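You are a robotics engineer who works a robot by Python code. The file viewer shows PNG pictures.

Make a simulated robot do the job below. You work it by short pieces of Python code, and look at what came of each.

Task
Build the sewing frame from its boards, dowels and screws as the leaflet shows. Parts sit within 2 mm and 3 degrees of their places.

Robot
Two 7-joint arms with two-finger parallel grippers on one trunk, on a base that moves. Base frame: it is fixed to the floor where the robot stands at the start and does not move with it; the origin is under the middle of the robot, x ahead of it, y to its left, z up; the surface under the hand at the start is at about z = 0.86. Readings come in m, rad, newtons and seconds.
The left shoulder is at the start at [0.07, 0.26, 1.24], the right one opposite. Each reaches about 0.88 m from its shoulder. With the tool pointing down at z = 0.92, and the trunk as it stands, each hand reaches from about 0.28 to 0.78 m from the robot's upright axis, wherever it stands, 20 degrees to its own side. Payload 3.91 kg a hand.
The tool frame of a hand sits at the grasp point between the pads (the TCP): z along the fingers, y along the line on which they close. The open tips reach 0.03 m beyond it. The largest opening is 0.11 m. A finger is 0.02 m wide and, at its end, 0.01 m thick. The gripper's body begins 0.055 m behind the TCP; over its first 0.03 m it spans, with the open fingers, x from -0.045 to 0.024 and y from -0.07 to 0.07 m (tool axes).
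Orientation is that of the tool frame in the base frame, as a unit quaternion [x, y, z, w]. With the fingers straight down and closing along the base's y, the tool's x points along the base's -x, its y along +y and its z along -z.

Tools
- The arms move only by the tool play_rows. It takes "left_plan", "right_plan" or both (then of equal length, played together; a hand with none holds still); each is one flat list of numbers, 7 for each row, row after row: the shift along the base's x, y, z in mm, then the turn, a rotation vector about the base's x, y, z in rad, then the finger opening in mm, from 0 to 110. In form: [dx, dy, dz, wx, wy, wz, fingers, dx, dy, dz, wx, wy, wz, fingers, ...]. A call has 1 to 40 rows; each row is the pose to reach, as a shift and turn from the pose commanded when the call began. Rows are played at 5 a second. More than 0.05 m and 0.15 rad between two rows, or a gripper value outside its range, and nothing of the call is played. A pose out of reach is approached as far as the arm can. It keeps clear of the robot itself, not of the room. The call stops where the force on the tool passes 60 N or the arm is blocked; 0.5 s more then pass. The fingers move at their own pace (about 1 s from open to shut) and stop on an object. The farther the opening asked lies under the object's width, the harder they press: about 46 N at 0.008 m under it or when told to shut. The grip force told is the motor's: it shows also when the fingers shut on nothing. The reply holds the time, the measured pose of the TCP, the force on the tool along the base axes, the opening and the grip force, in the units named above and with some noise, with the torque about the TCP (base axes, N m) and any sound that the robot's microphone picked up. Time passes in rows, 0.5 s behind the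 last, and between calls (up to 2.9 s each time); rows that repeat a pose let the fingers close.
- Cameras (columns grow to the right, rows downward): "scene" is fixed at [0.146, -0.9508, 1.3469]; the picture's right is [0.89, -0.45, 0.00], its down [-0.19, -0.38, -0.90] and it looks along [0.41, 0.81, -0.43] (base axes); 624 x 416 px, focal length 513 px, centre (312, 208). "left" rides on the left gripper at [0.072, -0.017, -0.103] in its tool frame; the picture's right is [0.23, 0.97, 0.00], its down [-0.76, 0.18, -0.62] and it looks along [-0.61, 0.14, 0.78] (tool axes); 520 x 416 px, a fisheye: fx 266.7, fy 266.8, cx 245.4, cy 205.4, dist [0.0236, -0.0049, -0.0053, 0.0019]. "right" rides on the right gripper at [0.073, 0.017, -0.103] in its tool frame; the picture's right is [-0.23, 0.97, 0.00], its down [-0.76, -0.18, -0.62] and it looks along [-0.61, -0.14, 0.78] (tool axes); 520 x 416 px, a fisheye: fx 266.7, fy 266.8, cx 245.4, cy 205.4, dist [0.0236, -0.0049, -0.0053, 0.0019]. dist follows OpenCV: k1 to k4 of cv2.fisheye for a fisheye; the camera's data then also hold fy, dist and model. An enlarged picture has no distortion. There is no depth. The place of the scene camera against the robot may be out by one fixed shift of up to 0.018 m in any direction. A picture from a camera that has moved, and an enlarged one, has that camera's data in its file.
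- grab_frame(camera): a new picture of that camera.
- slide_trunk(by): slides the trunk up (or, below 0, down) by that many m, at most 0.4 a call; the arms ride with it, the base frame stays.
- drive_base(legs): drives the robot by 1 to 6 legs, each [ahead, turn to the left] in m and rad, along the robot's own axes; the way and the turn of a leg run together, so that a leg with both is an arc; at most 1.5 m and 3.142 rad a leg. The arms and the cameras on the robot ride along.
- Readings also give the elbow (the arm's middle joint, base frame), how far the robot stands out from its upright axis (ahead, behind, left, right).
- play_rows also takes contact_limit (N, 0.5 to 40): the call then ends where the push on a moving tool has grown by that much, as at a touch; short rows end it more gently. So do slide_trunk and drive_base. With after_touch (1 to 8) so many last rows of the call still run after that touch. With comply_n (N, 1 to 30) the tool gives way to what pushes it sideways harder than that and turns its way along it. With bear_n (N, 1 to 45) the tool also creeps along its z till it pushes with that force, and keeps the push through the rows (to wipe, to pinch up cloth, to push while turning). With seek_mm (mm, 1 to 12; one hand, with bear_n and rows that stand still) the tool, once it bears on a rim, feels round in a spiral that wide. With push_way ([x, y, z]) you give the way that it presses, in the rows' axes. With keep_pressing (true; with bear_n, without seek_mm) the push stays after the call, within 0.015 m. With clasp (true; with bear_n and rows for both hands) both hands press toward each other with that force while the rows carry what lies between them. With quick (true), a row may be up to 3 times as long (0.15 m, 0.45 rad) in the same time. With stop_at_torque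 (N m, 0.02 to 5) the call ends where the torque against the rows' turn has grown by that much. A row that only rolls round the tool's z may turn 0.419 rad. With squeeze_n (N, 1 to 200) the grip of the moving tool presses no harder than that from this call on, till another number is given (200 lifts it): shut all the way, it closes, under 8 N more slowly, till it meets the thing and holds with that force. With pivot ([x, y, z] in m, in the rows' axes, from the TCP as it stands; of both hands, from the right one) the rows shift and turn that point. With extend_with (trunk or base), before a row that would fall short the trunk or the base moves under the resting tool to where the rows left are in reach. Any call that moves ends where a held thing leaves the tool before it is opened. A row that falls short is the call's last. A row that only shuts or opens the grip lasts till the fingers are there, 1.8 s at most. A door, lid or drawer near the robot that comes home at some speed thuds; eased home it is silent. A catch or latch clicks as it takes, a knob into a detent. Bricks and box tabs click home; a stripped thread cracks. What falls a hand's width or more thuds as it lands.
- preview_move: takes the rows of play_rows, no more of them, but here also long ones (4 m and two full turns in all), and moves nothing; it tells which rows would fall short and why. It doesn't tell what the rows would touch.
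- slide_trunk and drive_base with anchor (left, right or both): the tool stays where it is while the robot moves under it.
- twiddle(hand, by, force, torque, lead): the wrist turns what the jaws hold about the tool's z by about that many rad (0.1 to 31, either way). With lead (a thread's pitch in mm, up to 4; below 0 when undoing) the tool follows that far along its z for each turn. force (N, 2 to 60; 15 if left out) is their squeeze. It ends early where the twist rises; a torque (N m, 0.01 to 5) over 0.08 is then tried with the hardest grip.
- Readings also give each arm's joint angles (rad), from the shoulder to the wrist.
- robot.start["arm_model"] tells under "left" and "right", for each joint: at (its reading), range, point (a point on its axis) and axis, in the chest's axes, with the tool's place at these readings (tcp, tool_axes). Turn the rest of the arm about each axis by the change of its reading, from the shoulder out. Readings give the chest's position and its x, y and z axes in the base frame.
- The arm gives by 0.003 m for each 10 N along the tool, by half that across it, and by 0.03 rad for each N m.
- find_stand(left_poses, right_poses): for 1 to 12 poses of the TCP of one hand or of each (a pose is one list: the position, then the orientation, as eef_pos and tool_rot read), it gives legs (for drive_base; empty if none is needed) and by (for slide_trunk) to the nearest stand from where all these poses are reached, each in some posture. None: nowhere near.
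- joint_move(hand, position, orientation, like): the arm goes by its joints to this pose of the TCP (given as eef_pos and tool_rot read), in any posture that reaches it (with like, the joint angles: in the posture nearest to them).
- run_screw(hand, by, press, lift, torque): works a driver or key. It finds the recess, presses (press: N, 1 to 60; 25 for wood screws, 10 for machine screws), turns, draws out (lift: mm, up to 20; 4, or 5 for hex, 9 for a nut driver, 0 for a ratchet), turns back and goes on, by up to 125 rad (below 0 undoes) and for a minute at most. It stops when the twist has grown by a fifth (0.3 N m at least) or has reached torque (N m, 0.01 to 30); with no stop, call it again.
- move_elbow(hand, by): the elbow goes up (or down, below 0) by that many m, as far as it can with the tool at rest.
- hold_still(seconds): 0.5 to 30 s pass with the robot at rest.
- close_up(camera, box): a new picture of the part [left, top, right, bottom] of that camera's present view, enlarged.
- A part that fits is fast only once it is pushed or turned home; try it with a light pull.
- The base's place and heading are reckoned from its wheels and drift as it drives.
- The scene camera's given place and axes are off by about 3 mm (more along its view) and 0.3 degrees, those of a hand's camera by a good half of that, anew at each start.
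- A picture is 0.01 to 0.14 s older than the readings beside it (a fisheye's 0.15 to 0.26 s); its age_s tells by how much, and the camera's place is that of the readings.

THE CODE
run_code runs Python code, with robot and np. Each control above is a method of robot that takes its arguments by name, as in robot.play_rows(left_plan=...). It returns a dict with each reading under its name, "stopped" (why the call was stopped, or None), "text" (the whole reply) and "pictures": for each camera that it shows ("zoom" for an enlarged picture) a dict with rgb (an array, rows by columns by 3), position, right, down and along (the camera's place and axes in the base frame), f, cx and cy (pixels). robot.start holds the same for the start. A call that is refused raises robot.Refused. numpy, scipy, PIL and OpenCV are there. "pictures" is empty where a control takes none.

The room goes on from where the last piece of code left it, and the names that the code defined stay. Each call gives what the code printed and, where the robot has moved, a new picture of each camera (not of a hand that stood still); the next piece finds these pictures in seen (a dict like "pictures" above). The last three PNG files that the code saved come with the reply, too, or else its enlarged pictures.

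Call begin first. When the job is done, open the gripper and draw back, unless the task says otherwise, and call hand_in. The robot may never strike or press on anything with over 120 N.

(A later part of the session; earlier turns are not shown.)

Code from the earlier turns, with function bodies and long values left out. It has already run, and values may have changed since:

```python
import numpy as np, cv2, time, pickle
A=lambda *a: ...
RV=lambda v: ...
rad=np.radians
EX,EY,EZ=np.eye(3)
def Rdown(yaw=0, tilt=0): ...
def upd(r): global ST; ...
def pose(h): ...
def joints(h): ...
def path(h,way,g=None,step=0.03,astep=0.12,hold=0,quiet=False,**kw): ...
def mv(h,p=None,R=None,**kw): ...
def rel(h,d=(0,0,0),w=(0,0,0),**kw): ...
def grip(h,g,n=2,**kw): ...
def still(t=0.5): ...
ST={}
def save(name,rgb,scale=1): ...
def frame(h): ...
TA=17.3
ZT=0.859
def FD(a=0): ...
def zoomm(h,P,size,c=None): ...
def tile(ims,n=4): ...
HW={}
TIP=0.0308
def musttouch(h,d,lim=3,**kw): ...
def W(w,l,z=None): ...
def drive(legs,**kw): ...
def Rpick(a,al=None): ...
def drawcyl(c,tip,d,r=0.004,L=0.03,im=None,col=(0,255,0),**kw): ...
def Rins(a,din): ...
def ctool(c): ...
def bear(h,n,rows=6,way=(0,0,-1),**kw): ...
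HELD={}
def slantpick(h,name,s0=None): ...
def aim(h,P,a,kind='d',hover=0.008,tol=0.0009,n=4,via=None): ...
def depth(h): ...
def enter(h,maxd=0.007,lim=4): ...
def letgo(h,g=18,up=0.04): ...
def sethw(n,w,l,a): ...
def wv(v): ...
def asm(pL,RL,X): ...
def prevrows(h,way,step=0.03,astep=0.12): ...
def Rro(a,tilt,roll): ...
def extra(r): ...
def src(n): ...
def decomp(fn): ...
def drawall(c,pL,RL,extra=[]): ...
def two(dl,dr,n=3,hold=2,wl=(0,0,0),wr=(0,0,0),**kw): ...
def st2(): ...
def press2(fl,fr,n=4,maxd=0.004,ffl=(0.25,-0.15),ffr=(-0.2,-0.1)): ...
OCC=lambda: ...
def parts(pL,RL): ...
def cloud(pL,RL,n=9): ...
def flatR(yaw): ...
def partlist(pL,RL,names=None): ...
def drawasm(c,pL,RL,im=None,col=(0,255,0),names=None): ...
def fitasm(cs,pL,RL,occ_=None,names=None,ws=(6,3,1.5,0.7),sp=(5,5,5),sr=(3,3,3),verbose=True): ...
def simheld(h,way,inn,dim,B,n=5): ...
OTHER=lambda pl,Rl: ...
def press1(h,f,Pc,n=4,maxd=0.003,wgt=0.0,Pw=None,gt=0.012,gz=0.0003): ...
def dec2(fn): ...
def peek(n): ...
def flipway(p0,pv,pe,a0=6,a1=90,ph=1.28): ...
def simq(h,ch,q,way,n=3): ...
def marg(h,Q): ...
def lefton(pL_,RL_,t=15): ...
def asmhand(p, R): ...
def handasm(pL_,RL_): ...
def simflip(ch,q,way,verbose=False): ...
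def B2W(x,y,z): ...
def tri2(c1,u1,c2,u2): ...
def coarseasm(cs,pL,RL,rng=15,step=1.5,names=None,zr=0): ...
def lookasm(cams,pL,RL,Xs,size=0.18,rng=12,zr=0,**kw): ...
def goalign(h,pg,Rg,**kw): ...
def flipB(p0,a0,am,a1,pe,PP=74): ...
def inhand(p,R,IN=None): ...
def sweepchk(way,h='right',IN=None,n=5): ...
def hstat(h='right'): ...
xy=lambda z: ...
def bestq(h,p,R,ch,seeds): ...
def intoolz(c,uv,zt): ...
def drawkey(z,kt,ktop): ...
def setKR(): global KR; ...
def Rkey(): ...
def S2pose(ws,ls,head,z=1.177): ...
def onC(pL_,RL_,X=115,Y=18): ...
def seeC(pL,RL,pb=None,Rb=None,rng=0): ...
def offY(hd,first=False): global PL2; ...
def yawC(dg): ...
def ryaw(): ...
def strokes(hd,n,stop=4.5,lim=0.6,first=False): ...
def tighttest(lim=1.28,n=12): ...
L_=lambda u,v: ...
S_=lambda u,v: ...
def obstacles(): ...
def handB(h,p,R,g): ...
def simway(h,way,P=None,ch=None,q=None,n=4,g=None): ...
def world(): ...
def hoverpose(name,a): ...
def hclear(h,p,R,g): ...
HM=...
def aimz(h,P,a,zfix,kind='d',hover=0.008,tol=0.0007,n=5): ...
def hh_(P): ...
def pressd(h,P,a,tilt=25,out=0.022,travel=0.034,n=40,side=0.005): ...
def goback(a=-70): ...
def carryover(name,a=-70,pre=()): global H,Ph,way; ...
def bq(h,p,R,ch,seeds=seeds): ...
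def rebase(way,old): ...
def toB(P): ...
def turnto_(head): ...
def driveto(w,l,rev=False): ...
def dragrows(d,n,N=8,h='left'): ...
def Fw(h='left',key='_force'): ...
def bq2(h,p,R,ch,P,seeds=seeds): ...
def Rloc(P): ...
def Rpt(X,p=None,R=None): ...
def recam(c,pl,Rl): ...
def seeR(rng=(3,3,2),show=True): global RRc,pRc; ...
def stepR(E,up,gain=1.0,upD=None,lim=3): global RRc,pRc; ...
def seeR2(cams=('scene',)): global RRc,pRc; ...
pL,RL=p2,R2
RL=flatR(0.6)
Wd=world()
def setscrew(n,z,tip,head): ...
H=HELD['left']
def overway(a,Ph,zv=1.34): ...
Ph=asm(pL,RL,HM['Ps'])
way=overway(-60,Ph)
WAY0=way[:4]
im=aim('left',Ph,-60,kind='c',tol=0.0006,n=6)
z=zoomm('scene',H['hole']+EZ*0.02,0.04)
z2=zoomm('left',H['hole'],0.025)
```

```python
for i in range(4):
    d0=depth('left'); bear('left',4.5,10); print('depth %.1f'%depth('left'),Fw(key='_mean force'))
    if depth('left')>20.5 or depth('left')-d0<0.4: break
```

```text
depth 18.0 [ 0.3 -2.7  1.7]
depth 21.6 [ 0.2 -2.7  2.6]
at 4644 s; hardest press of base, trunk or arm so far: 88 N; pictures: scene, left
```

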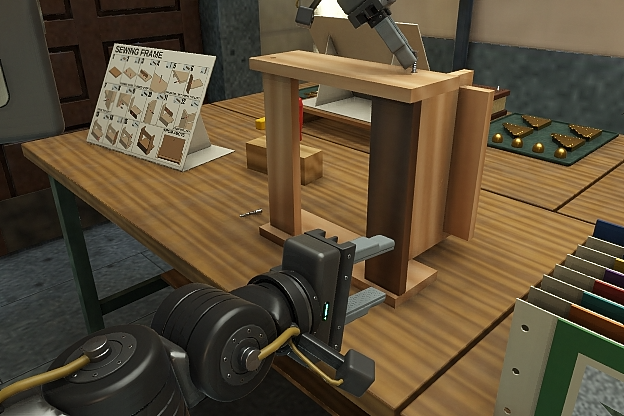

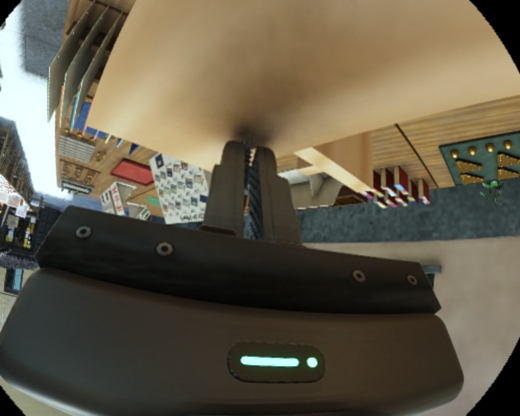

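```python
bear('left',1.5,6); print('depth %.1f'%depth('left'))
letgo('left',22,0.06); still(0.6)
PS1=H['hole'].copy()
z=zoomm('scene',H['hole']+EZ*0.015,0.04); z2=zoomm('left',H['hole']+EZ*0.014,0.03); save('a.png',tile([drawcyl(z2,PS1+EZ*0.028,EZ,0.0035,0.028),z['rgb']],2),1.3)
```

```text
depth 21.6
at 4648 s; hardest press of base, trunk or arm so far: 88 N; pictures: scene, left, a.png
```

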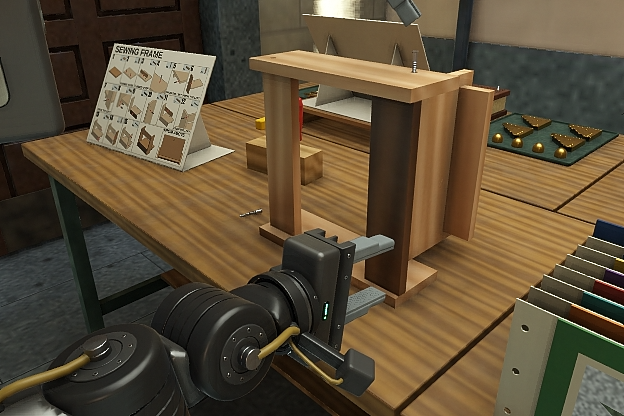

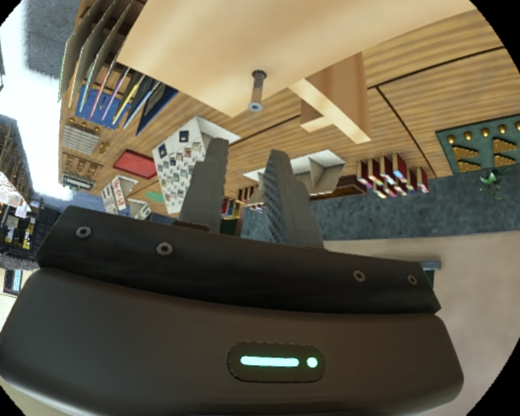

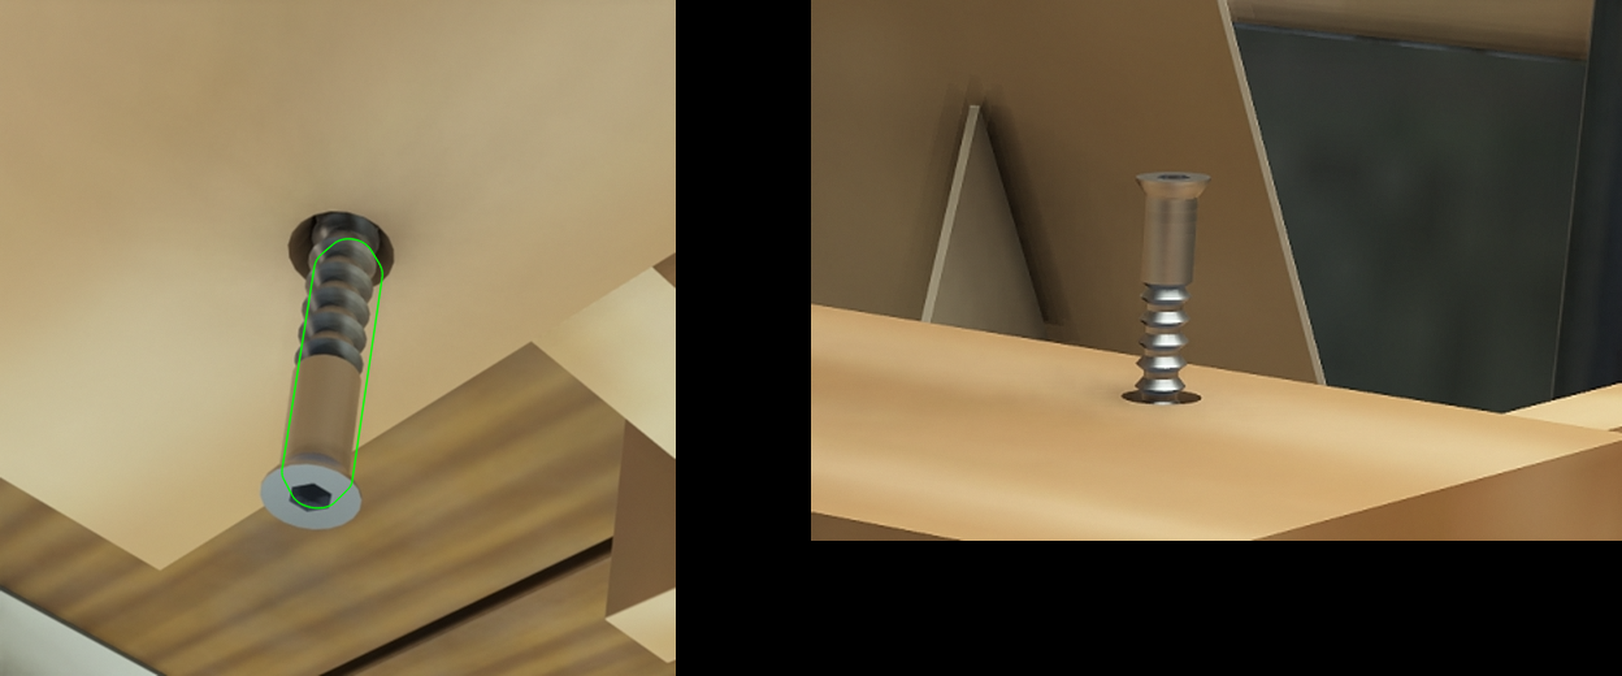

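```python
peek('Rdown'); peek('yawpath'); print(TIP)
o=HW['s2']; P2=o['p'].copy(); P2[2]=ZT+TIP+0.002
Pn=W(0.44,-0.03,ZT+TIP+0.002)
p0=pose('left')[0]
pre=[(A(p0[0],p0[1],1.34),Rins(-60,H['d'])),WAY0[3],(W(0.46,-0.05,1.25),Rdown(TA-20,30))]
for tl in (0,15):
    R0=Rdown(TA-14,tl); print('tilt',tl)
    w_=pre+[(W(0.44,-0.06,1.02),R0),(P2+EZ*0.06,R0),(P2,R0),(P2+EZ*0.06,R0),(Pn+EZ*0.08,R0)]+[(Pn+EZ*0.08,RV(-EZ*rad(a))@R0) for a in (60,120,180)]
    simway('left',w_,Wd,g=28)
```

```text
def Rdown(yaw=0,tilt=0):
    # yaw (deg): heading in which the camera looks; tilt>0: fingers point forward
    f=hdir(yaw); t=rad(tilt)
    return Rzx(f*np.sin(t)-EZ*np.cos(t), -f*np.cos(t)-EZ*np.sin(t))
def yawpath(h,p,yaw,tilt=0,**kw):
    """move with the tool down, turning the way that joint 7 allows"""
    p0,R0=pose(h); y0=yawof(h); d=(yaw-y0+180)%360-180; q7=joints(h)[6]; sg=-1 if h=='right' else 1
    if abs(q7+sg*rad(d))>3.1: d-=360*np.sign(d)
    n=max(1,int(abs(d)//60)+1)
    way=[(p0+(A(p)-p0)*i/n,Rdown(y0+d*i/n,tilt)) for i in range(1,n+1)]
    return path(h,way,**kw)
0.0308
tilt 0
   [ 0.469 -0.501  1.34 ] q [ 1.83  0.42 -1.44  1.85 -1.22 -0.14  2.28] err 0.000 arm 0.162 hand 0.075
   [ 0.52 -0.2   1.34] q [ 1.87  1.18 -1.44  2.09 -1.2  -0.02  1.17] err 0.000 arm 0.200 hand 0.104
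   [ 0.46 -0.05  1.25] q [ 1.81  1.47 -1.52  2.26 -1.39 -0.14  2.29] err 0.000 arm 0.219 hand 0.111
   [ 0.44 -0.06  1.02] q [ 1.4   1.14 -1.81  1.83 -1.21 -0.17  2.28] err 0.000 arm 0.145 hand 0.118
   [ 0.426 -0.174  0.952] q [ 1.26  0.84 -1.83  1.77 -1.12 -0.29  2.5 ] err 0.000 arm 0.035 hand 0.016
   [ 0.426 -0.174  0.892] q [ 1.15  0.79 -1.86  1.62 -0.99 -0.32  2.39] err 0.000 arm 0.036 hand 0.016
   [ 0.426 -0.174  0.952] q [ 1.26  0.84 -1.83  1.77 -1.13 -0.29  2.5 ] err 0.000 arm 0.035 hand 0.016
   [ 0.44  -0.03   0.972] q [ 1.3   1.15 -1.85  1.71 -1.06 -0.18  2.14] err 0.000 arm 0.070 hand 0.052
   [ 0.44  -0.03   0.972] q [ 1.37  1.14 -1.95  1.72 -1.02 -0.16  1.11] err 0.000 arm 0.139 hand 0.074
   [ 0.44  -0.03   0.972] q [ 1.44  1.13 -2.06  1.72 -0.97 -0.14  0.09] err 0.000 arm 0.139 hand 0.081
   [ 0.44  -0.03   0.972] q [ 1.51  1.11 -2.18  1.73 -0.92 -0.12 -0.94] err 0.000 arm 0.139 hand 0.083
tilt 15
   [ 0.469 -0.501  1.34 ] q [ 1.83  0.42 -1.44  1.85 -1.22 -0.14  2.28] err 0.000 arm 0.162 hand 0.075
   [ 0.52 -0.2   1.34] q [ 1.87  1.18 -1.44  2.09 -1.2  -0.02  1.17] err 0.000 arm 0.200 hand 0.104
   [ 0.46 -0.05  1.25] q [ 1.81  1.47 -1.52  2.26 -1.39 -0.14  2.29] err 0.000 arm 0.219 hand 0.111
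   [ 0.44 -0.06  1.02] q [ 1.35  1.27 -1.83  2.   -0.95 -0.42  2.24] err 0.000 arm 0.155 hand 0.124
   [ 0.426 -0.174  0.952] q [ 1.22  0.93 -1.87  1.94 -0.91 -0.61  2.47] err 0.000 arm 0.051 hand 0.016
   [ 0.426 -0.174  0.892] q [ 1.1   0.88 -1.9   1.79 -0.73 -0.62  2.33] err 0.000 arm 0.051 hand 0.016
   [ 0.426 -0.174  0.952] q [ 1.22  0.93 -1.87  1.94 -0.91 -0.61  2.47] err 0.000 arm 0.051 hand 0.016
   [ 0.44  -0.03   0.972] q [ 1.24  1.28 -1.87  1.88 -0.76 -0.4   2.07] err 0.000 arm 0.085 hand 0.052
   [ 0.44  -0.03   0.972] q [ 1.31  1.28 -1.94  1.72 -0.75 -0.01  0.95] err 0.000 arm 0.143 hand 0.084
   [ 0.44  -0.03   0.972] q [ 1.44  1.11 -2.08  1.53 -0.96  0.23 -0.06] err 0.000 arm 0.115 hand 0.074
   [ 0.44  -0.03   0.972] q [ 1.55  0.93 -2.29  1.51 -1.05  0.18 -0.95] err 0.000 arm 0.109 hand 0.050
at 4648 s; hardest press of base, trunk or arm so far: 88 N; pictures: none, as the robot has not moved
```

```python
R0=Rdown(TA-14,0)
w_=pre+[(W(0.44,-0.06,1.02),R0)]
t=prevrows('left',w_,0.05,0.15); print(t); assert t.startswith('every')
r=path('left',w_,g=24); print(r['stopped'],joints('left').round(2))
r=mv('left',P2+EZ*0.05+FD(90)*0.03,R0,step=0.012,contact_limit=5); print(r['stopped']); still(0.6)
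c=frame('left'); z=zoomm('left',o['p'],0.04,c); save('a.png',drawcyl(z,o['p']+o['d']*0.025,o['d'],0.0035,0.05),1.3); save('b.png',drawasm(c,pL,RL),1.5)
```

```text
every row is in reach
None [ 1.41  1.14 -1.81  1.83 -1.21 -0.17  2.28]
None
at 4661 s; hardest press of base, trunk or arm so far: 88 N; pictures: scene, left, a.png, b.png
```

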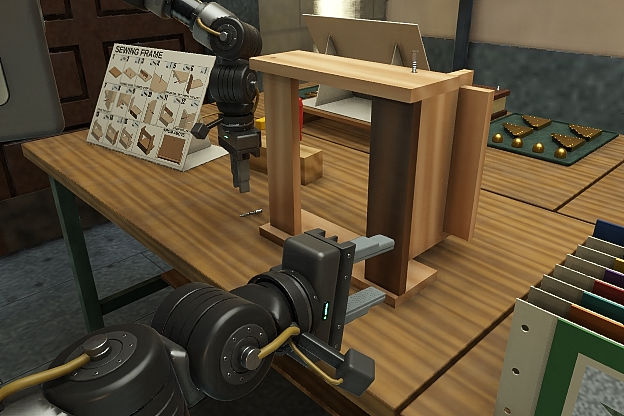

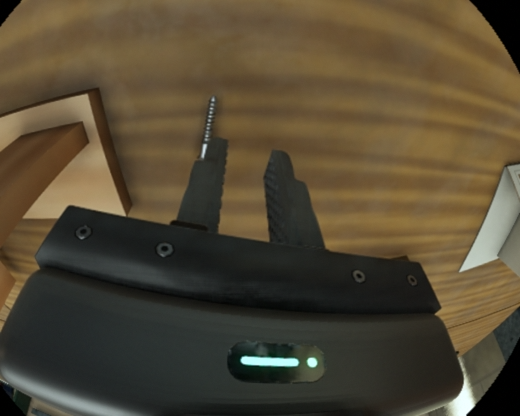

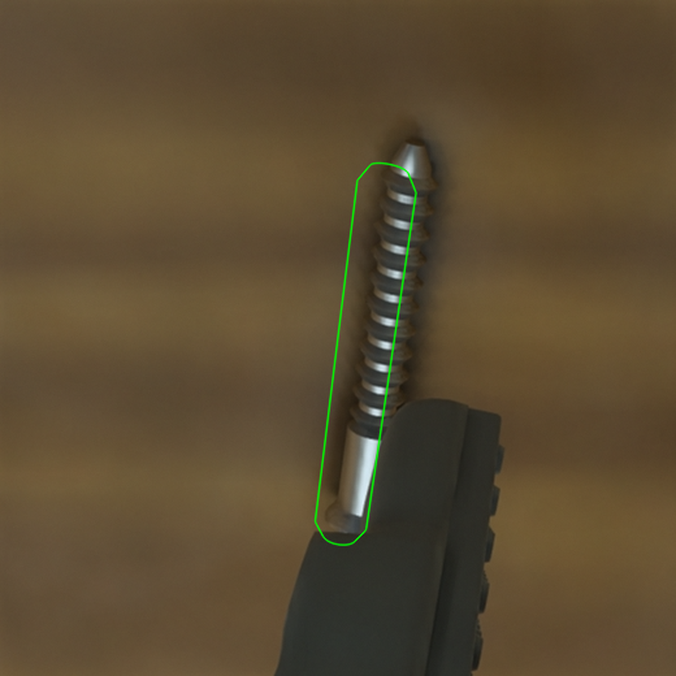

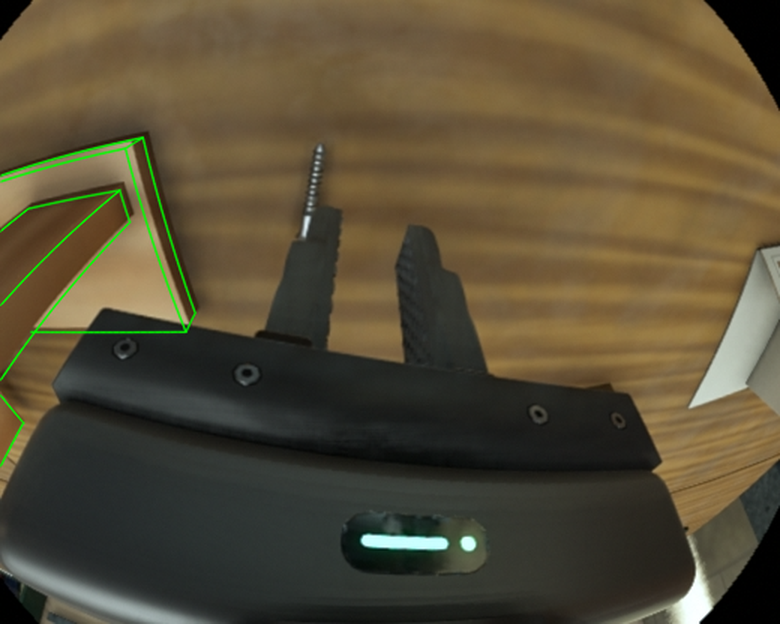

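```python
setscrew('s2',z,(415/1.3,146/1.3),(355/1.3,530/1.3)); o=HW['s2']
R0=Rdown(TA+o['a']-180,0); P2=o['p']-o['d']*0.003; P2[2]=ZT+TIP+0.008
r=mv('left',P2+EZ*0.03,R0,step=0.008,contact_limit=4); assert r['stopped'] is None
r=mv('left',P2,R0,step=0.006,contact_limit=4,hold=1); assert r['stopped'] is None
still(0.6); c=frame('left'); pc,Rc=ctool(c); z=zoomm('left',o['p'],0.04,c); print((wv(P2-pc)*1000).round(1))
save('a.png',drawcyl(z,o['p']+o['d']*0.025,o['d'],0.0035,0.05),1.3)
```

```text
s2 [ 0.424  -0.1712  0.8632] 165.6 len 51.3
[ 0.8  0.1 -0.6]
at 4665 s; hardest press of base, trunk or arm so far: 88 N; pictures: scene, left, a.png
```

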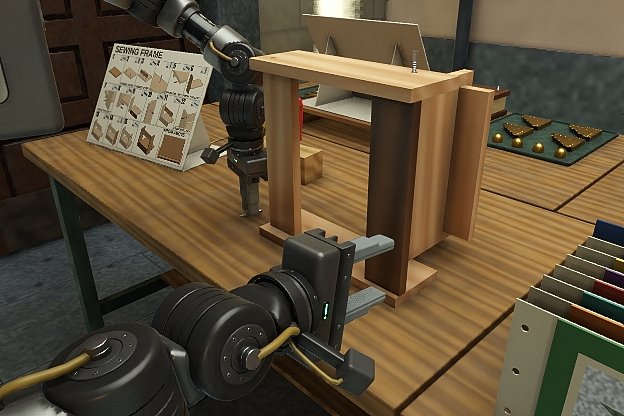

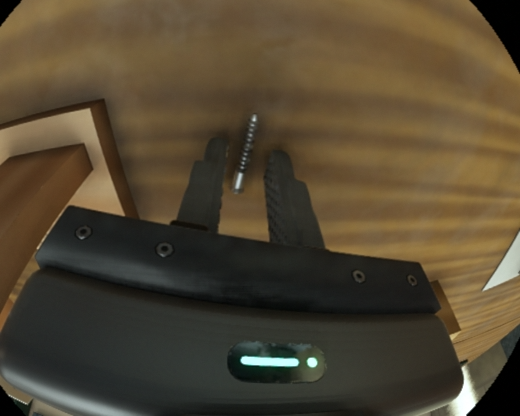

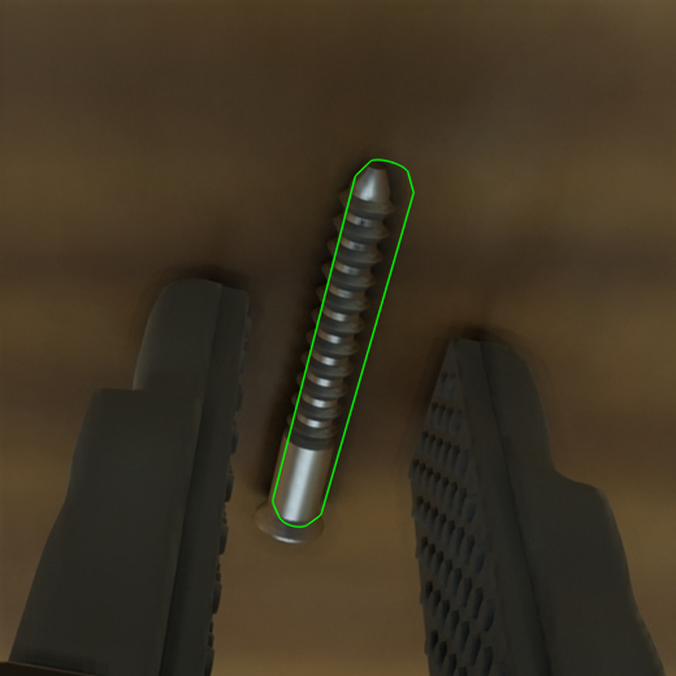

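```python
musttouch('left',(0,0,-0.014),2,step=0.001); zt=pose('left')[0][2]; print('touch z',zt,ZT+TIP); assert zt<ZT+TIP+0.003
rel('left',(0,0,0.0008)); grip('left',0,2); print('gap',ST['left_finger_gap'])
rel('left',(0,0,0.03),step=0.008); print('gap',ST['left_finger_gap']); assert ST['left_finger_gap']>0.003
w_=[(Pn+EZ*0.05,R0)]+[(Pn+EZ*0.05,RV(-EZ*rad(a))@R0) for a in (60,120,180)]
t=prevrows('left',w_); assert t.startswith('every'),t
r=path('left',w_,step=0.02); print(r['stopped'],joints('left').round(2),ST['left_finger_gap'])
```

```text
touch z 0.8895 0.8898
gap 0.0053
gap 0.0053
None [ 1.44  1.07 -2.19  1.67 -0.85 -0.12 -0.96] 0.0053
at 4678 s; hardest press of base, trunk or arm so far: 88 N; pictures: scene, left
```

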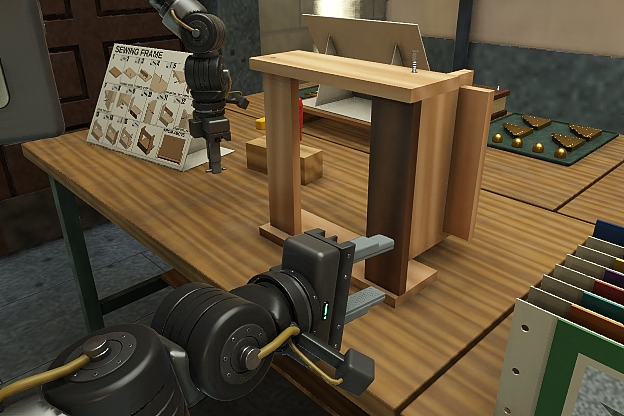

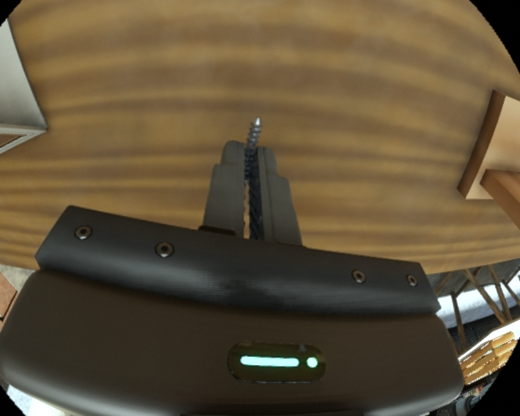

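```python
R1_=RV(-EZ*np.pi)@R0
mv('left',Pn+EZ*0.006,R1_,step=0.01,hold=1); musttouch('left',(0,0,-0.014),2,step=0.001); zt=pose('left')[0][2]; print(zt); assert zt<ZT+TIP+0.003
rel('left',(0,0,0.0004)); grip('left',22,2); rel('left',(0,0,0.04),step=0.012)
sethw('s2',0.443,-0.031,-14.4)
ph,pp,R=hoverpose('s2',-14.4); w_=[(ph+EZ*0.02,R)]; simway('left',w_+[(pp,R)],Wd); t=prevrows('left',w_+[(pp,R)]); print(t); assert t.startswith('every')
path('left',w_,g=20); r=upd(robot.move_elbow(hand='left',by=-0.06)); print(joints('left').round(2)); mv('left',ph,R); still(0.6)
o=HW['s2']; z=zoomm('left',o['p'],0.04); save('a.png',drawcyl(z,o['p']+o['d']*0.025,o['d'],0.0035,0.05),1.3)
```

```text
0.8904
   [ 0.374 -0.013  0.952] q [ 0.77  1.32 -2.25  1.98  0.92 -0.55 -1.91] err 0.000 arm 0.160 hand 0.100
   [ 0.411 -0.023  0.886] q [ 0.74  1.15 -2.23  1.7   0.85 -0.54 -1.71] err 0.000 arm 0.186 hand 0.129
every row is in reach
[-0.68  1.11 -0.27  2.01  0.29 -0.46 -2.13]
at 4690 s; hardest press of base, trunk or arm so far: 88 N; pictures: scene, left, a.png
```

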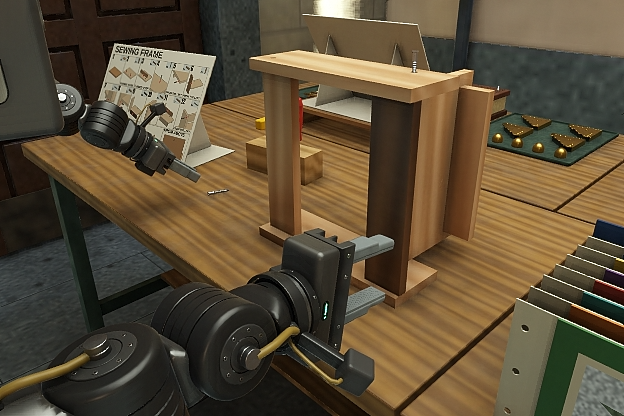

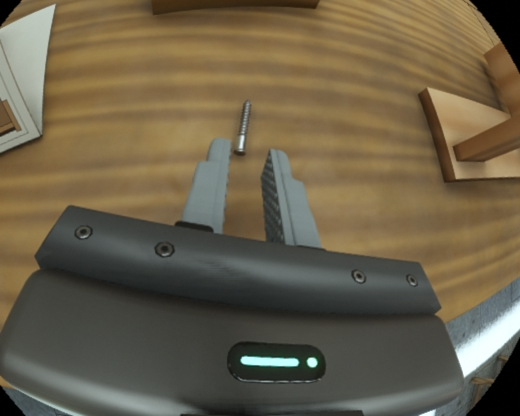

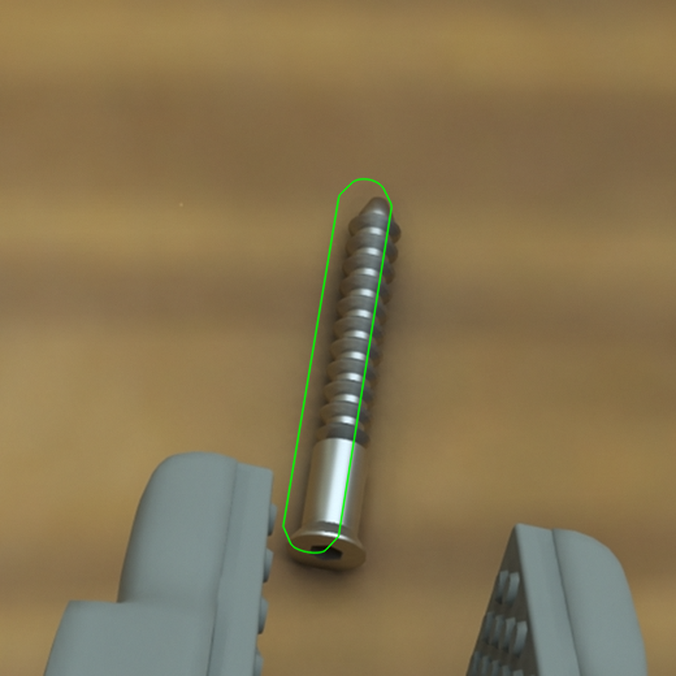

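```python
setscrew('s2',z,(378/1.3,201/1.3),(326/1.3,551/1.3))
im=slantpick('left','s2'); save('a.png',im,1.3); print(HELD['left'],joints('left').round(2))
```

```text
s2 [ 0.4418 -0.0327  0.8632] -13.8 len 50.0
  kept old place
  off along 1.9 side 1.2
  kept old place
  off along -0.5 side 0.3
  corner z 0.8589 s 12.6
  gap 0.0054
{'name': 's2', 'd': array([0.6182, 0.    , 0.786 ]), 'tip': array([0.0154, 0.    , 0.0553]), 'L': 0.05, 's': np.float64(0.014385150098727843)} [-0.5   1.08 -0.31  1.94  0.17 -0.49 -2.09]
at 4700 s; hardest press of base, trunk or arm so far: 88 N; pictures: scene, left, a.png
```

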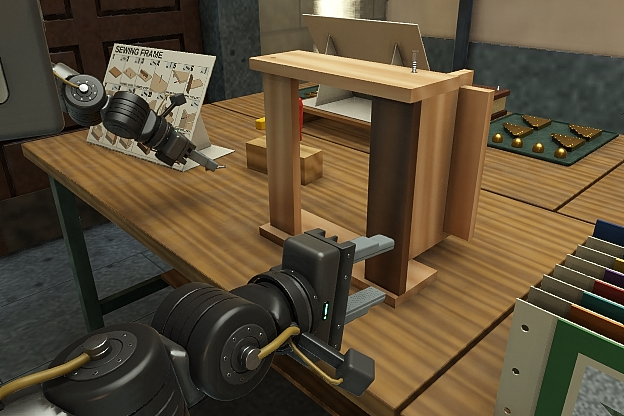

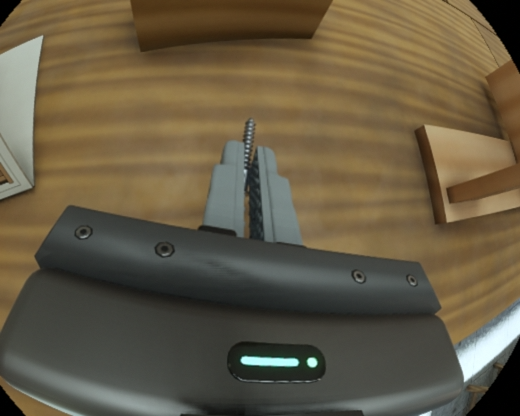

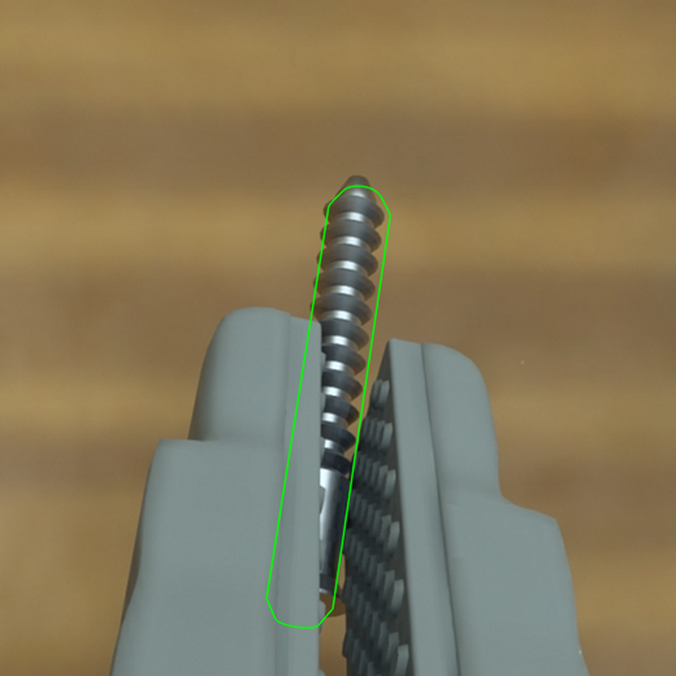

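```python
H=HELD['left']; H['tip']=H['tip']+H['d']*0.0016+A(0,-0.0003,0)
carryover('Cs',-50)
im=aim('left',Ph,-50,kind='c',tol=0.0006,n=6)
z=zoomm('scene',H['hole']+EZ*0.02,0.04); save('a.png',tile([im,z['rgb']],2),1.3)
```

```text
[-0.39  1.35 -0.21  2.26 -0.11 -0.91 -1.58] 1.3172
[ 0.05  1.47 -0.8   2.25  0.09 -0.91 -1.57]
None [ 1.65  1.16 -1.15  2.07 -1.32 -0.04  1.14]
   [ 0.402 -0.266  1.34 ] q [ 2.28  1.02 -1.85  2.48 -1.07 -0.04  2.52] err 0.000 arm 0.210 hand 0.112
   [ 0.402 -0.266  1.3  ] q [ 2.58  0.85 -2.54  2.48 -0.59 -0.21  2.41] err 0.003 arm 0.171 hand 0.074
None [ 2.18  1.03 -1.89  2.51 -1.03 -0.18  2.48]
  hole-tip [ -0.1   2.2 -12.6] dia 10.82 sc 0.99 z 1.1946
  hole-tip [ -0.4  -0.6 -10.2] dia 10.79 sc 0.99 z 1.194
  hole-tip [-0.5  0.6 -8. ] dia 10.79 sc 0.99 z 1.1933
  hole-tip [-0.  -0.2 -8. ] dia 10.87 sc 0.99 z 1.1934
at 4716 s; hardest press of base, trunk or arm so far: 88 N; pictures: scene, left, a.png
```

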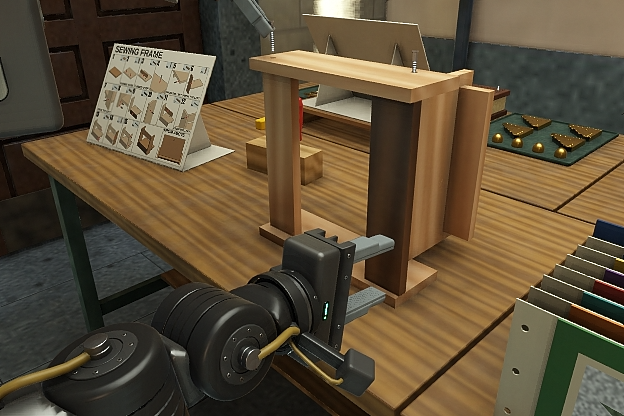

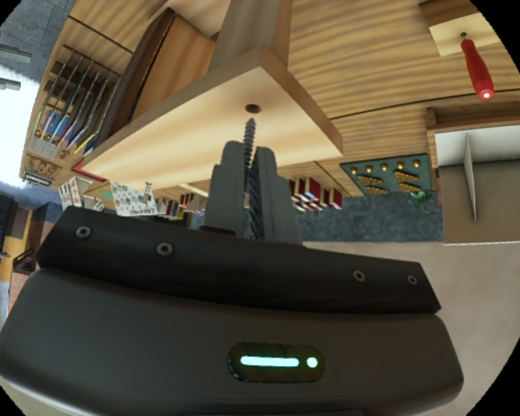

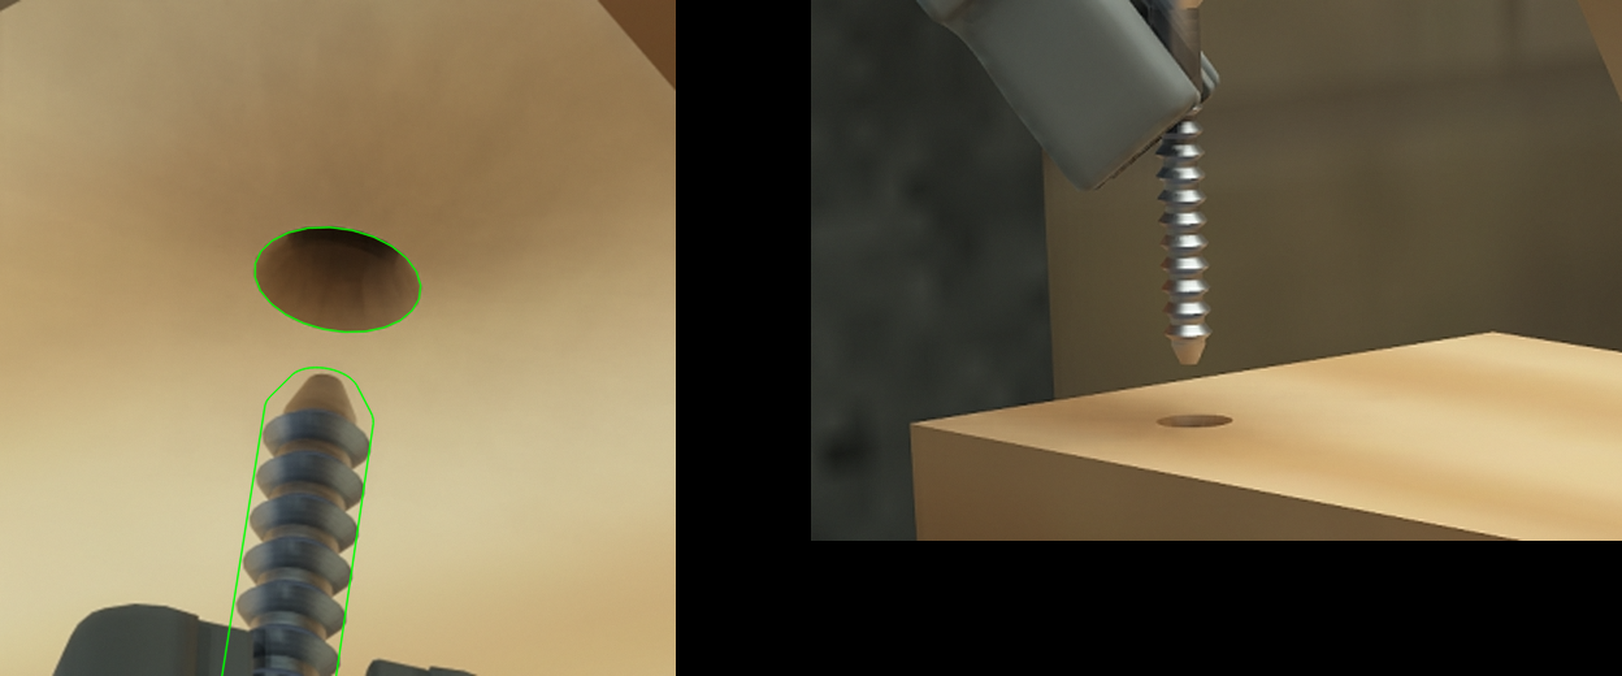

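```python
print(joints('left').round(2)); rel('left',EZ*0.012)
drive([(-0.05,0)],anchor='left'); print(joints('left').round(2))
im=aim('left',H['hole'],-50,kind='c',tol=0.0006,n=6)
z=zoomm('scene',H['hole']+EZ*0.02,0.04); save('a.png',tile([im,z['rgb']],2),1.3)
```

```text
[ 2.18  1.01 -2.11  2.51 -0.87 -0.32  2.39]
drive  (array([-0.1438, -0.3647]), -16.28, 1.4128)
[ 2.2   0.96 -2.16  2.33 -0.79 -0.22  2.29]
  hole-tip [  1.9   0.9 -10.5] dia 11.02 sc 0.99 z 1.1949
  hole-tip [ 0.3 -0.4 -8.3] dia 10.75 sc 0.99 z 1.194
at 4721 s; hardest press of base, trunk or arm so far: 88 N; pictures: scene, right, a.png
```

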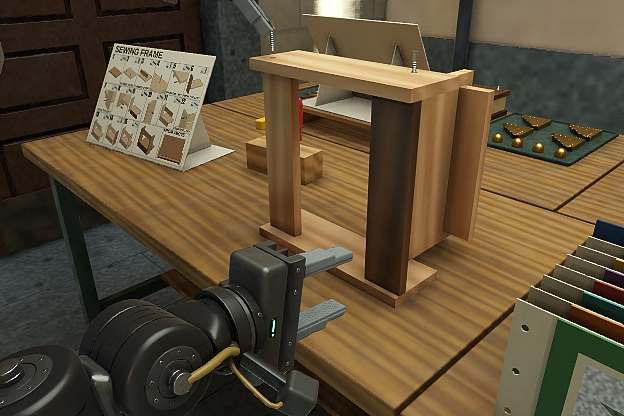

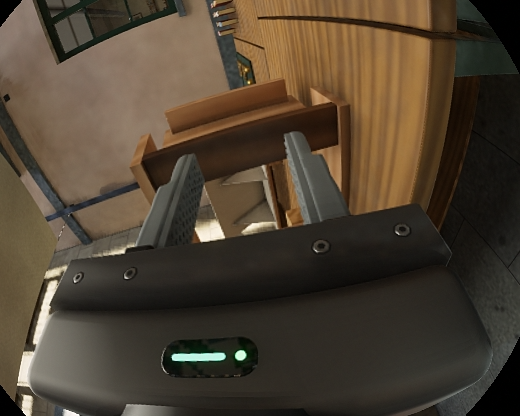

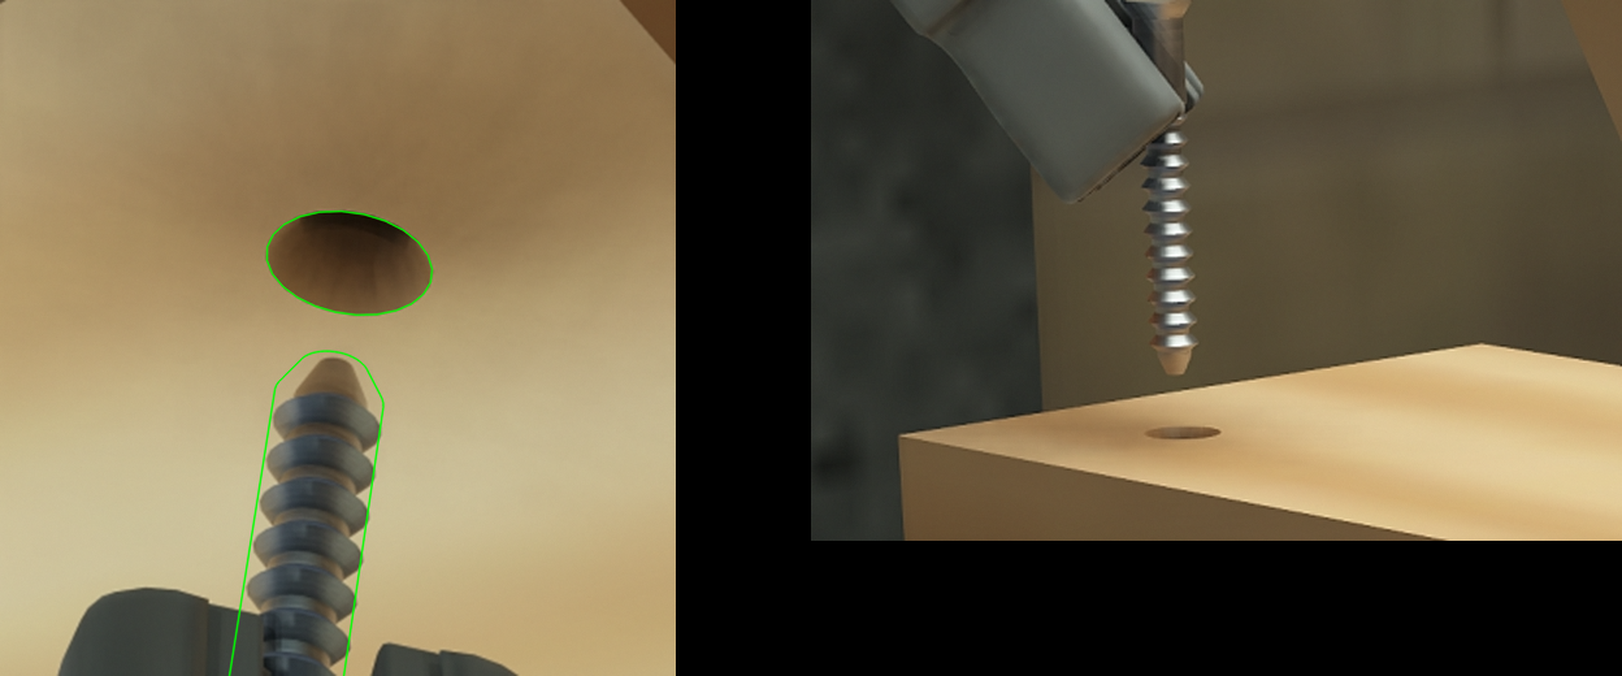

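```python
d=enter('left',0.023,3); assert d>6
for i in range(4):
    if depth('left')>20.5: break
    d0=depth('left'); bear('left',4.5,10); print('depth %.1f'%depth('left'),Fw(key='_mean force'))
    if depth('left')-d0<0.4: break
z=zoomm('scene',H['hole']+EZ*0.02,0.04); z2=zoomm('left',H['hole'],0.025); save('a.png',tile([z2['rgb'],z['rgb']],2),1.3)
```

```text
touch True depth 20.9 [0.26, -0.81, 0.62]
at 4729 s; hardest press of base, trunk or arm so far: 88 N; pictures: scene, left, a.png
```

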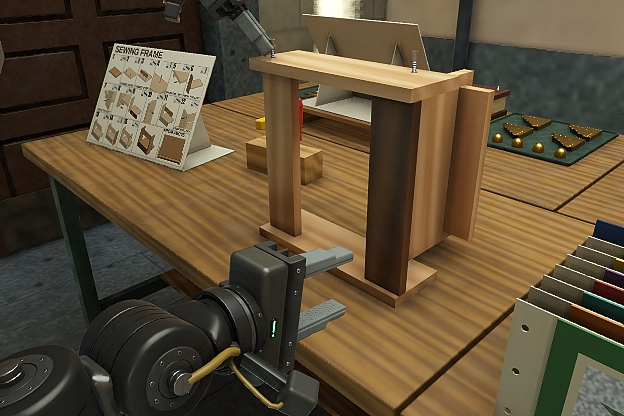

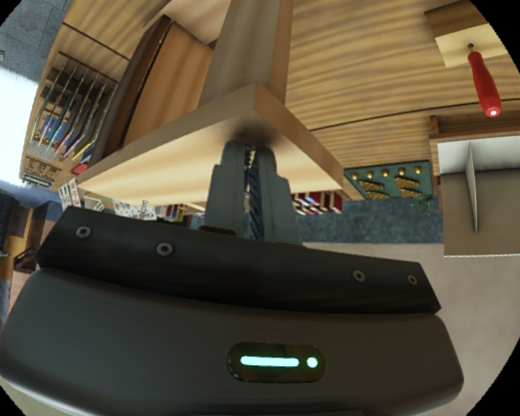

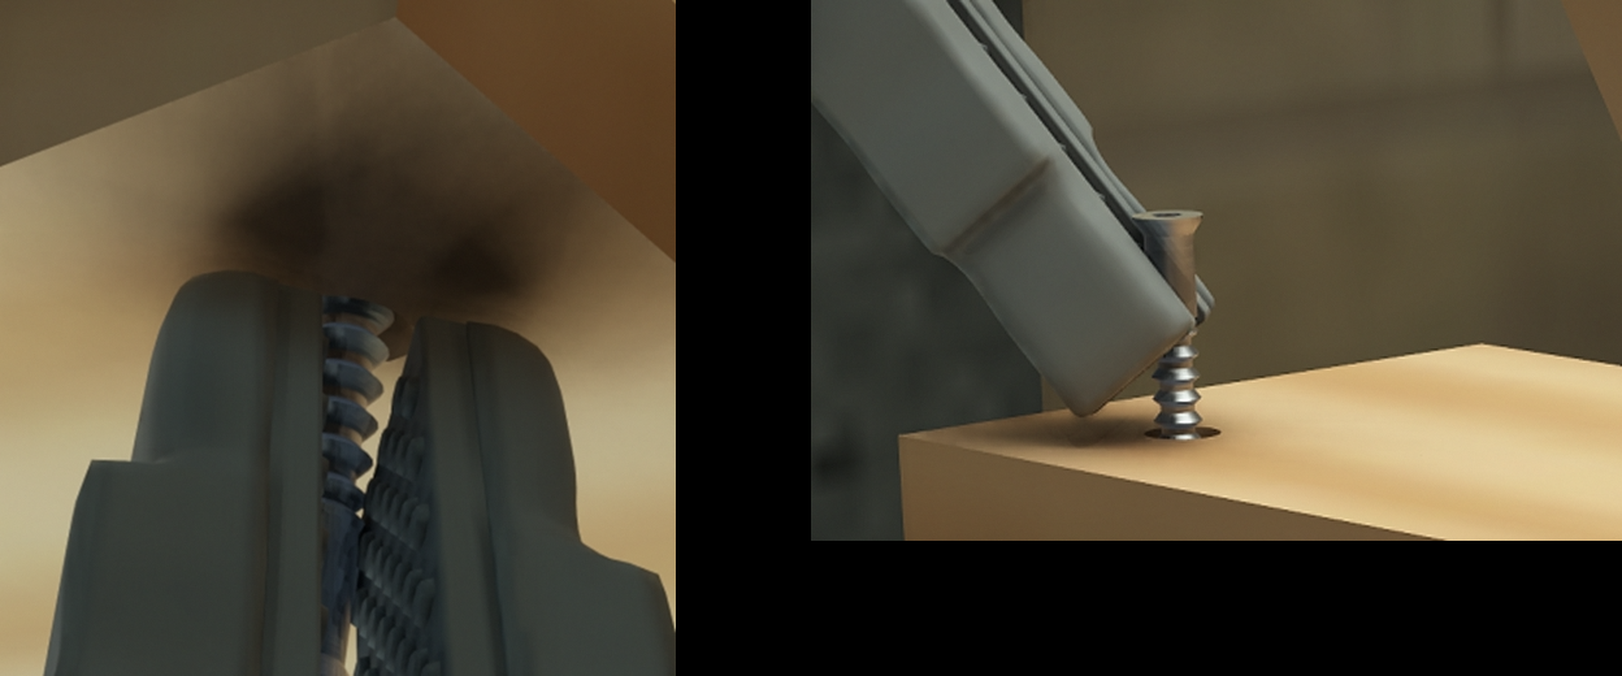

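```python
bear('left',4.5,8); print('depth %.1f'%depth('left')); bear('left',1.5,6)
letgo('left',22,0.06); still(0.6); PS2=H['hole'].copy()
z=zoomm('scene',H['hole']+EZ*0.015,0.04); z2=zoomm('left',H['hole']+EZ*0.014,0.03); save('a.png',tile([drawcyl(z2,PS2+EZ*0.028,EZ,0.0035,0.028),z['rgb']],2),1.3)
for n in ('takekey','keytop','intoolz','setKR','Rkey','drawkey','keyhome'): peek(n)
```

```text
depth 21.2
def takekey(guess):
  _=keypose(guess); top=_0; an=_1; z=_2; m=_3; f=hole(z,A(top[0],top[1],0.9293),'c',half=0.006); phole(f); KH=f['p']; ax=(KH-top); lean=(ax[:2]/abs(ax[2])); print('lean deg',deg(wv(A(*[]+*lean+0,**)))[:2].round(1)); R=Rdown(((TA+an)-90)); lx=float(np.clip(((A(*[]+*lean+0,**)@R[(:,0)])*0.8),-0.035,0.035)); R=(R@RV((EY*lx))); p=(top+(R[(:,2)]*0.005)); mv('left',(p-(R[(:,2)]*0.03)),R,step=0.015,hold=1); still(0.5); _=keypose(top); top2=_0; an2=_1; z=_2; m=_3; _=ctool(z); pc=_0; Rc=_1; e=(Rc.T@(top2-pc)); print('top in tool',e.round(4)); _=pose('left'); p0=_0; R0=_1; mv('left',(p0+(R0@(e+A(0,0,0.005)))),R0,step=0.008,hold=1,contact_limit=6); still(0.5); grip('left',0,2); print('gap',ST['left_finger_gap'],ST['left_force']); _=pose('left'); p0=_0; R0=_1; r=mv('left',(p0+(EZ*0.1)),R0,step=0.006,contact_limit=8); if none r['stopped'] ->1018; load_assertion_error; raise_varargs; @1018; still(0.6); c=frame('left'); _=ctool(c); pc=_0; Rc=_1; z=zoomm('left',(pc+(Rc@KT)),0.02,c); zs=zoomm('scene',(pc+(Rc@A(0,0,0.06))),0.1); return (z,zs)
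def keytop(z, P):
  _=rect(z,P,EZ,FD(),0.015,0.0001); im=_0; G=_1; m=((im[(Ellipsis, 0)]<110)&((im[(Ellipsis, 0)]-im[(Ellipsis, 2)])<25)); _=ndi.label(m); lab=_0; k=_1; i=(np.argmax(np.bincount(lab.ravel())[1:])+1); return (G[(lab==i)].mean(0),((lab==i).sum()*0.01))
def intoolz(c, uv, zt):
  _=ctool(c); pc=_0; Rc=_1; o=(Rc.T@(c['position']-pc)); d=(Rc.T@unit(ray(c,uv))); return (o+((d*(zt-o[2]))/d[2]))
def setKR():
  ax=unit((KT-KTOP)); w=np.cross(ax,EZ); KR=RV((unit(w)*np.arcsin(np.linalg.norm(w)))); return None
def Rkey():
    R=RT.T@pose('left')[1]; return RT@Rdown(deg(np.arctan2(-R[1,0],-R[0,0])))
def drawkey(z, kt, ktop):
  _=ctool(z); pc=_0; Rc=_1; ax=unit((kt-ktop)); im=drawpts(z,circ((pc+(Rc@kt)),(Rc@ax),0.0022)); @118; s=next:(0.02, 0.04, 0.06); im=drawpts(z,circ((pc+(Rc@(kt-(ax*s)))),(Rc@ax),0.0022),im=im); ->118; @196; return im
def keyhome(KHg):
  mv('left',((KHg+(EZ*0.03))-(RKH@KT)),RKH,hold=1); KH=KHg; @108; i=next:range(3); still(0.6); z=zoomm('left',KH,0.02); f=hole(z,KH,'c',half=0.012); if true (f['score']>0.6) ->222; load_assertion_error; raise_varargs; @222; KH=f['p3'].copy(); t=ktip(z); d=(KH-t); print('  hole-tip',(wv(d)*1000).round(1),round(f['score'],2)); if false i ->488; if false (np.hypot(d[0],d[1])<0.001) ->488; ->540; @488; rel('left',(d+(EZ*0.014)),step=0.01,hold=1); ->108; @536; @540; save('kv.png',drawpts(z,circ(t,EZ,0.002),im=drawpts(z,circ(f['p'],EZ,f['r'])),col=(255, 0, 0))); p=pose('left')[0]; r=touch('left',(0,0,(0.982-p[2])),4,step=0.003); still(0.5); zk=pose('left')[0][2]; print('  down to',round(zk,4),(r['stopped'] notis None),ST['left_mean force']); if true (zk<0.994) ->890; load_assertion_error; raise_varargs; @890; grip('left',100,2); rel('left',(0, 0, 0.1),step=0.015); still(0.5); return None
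at 4735 s; hardest press of base, trunk or arm so far: 88 N; pictures: scene, left, a.png
```

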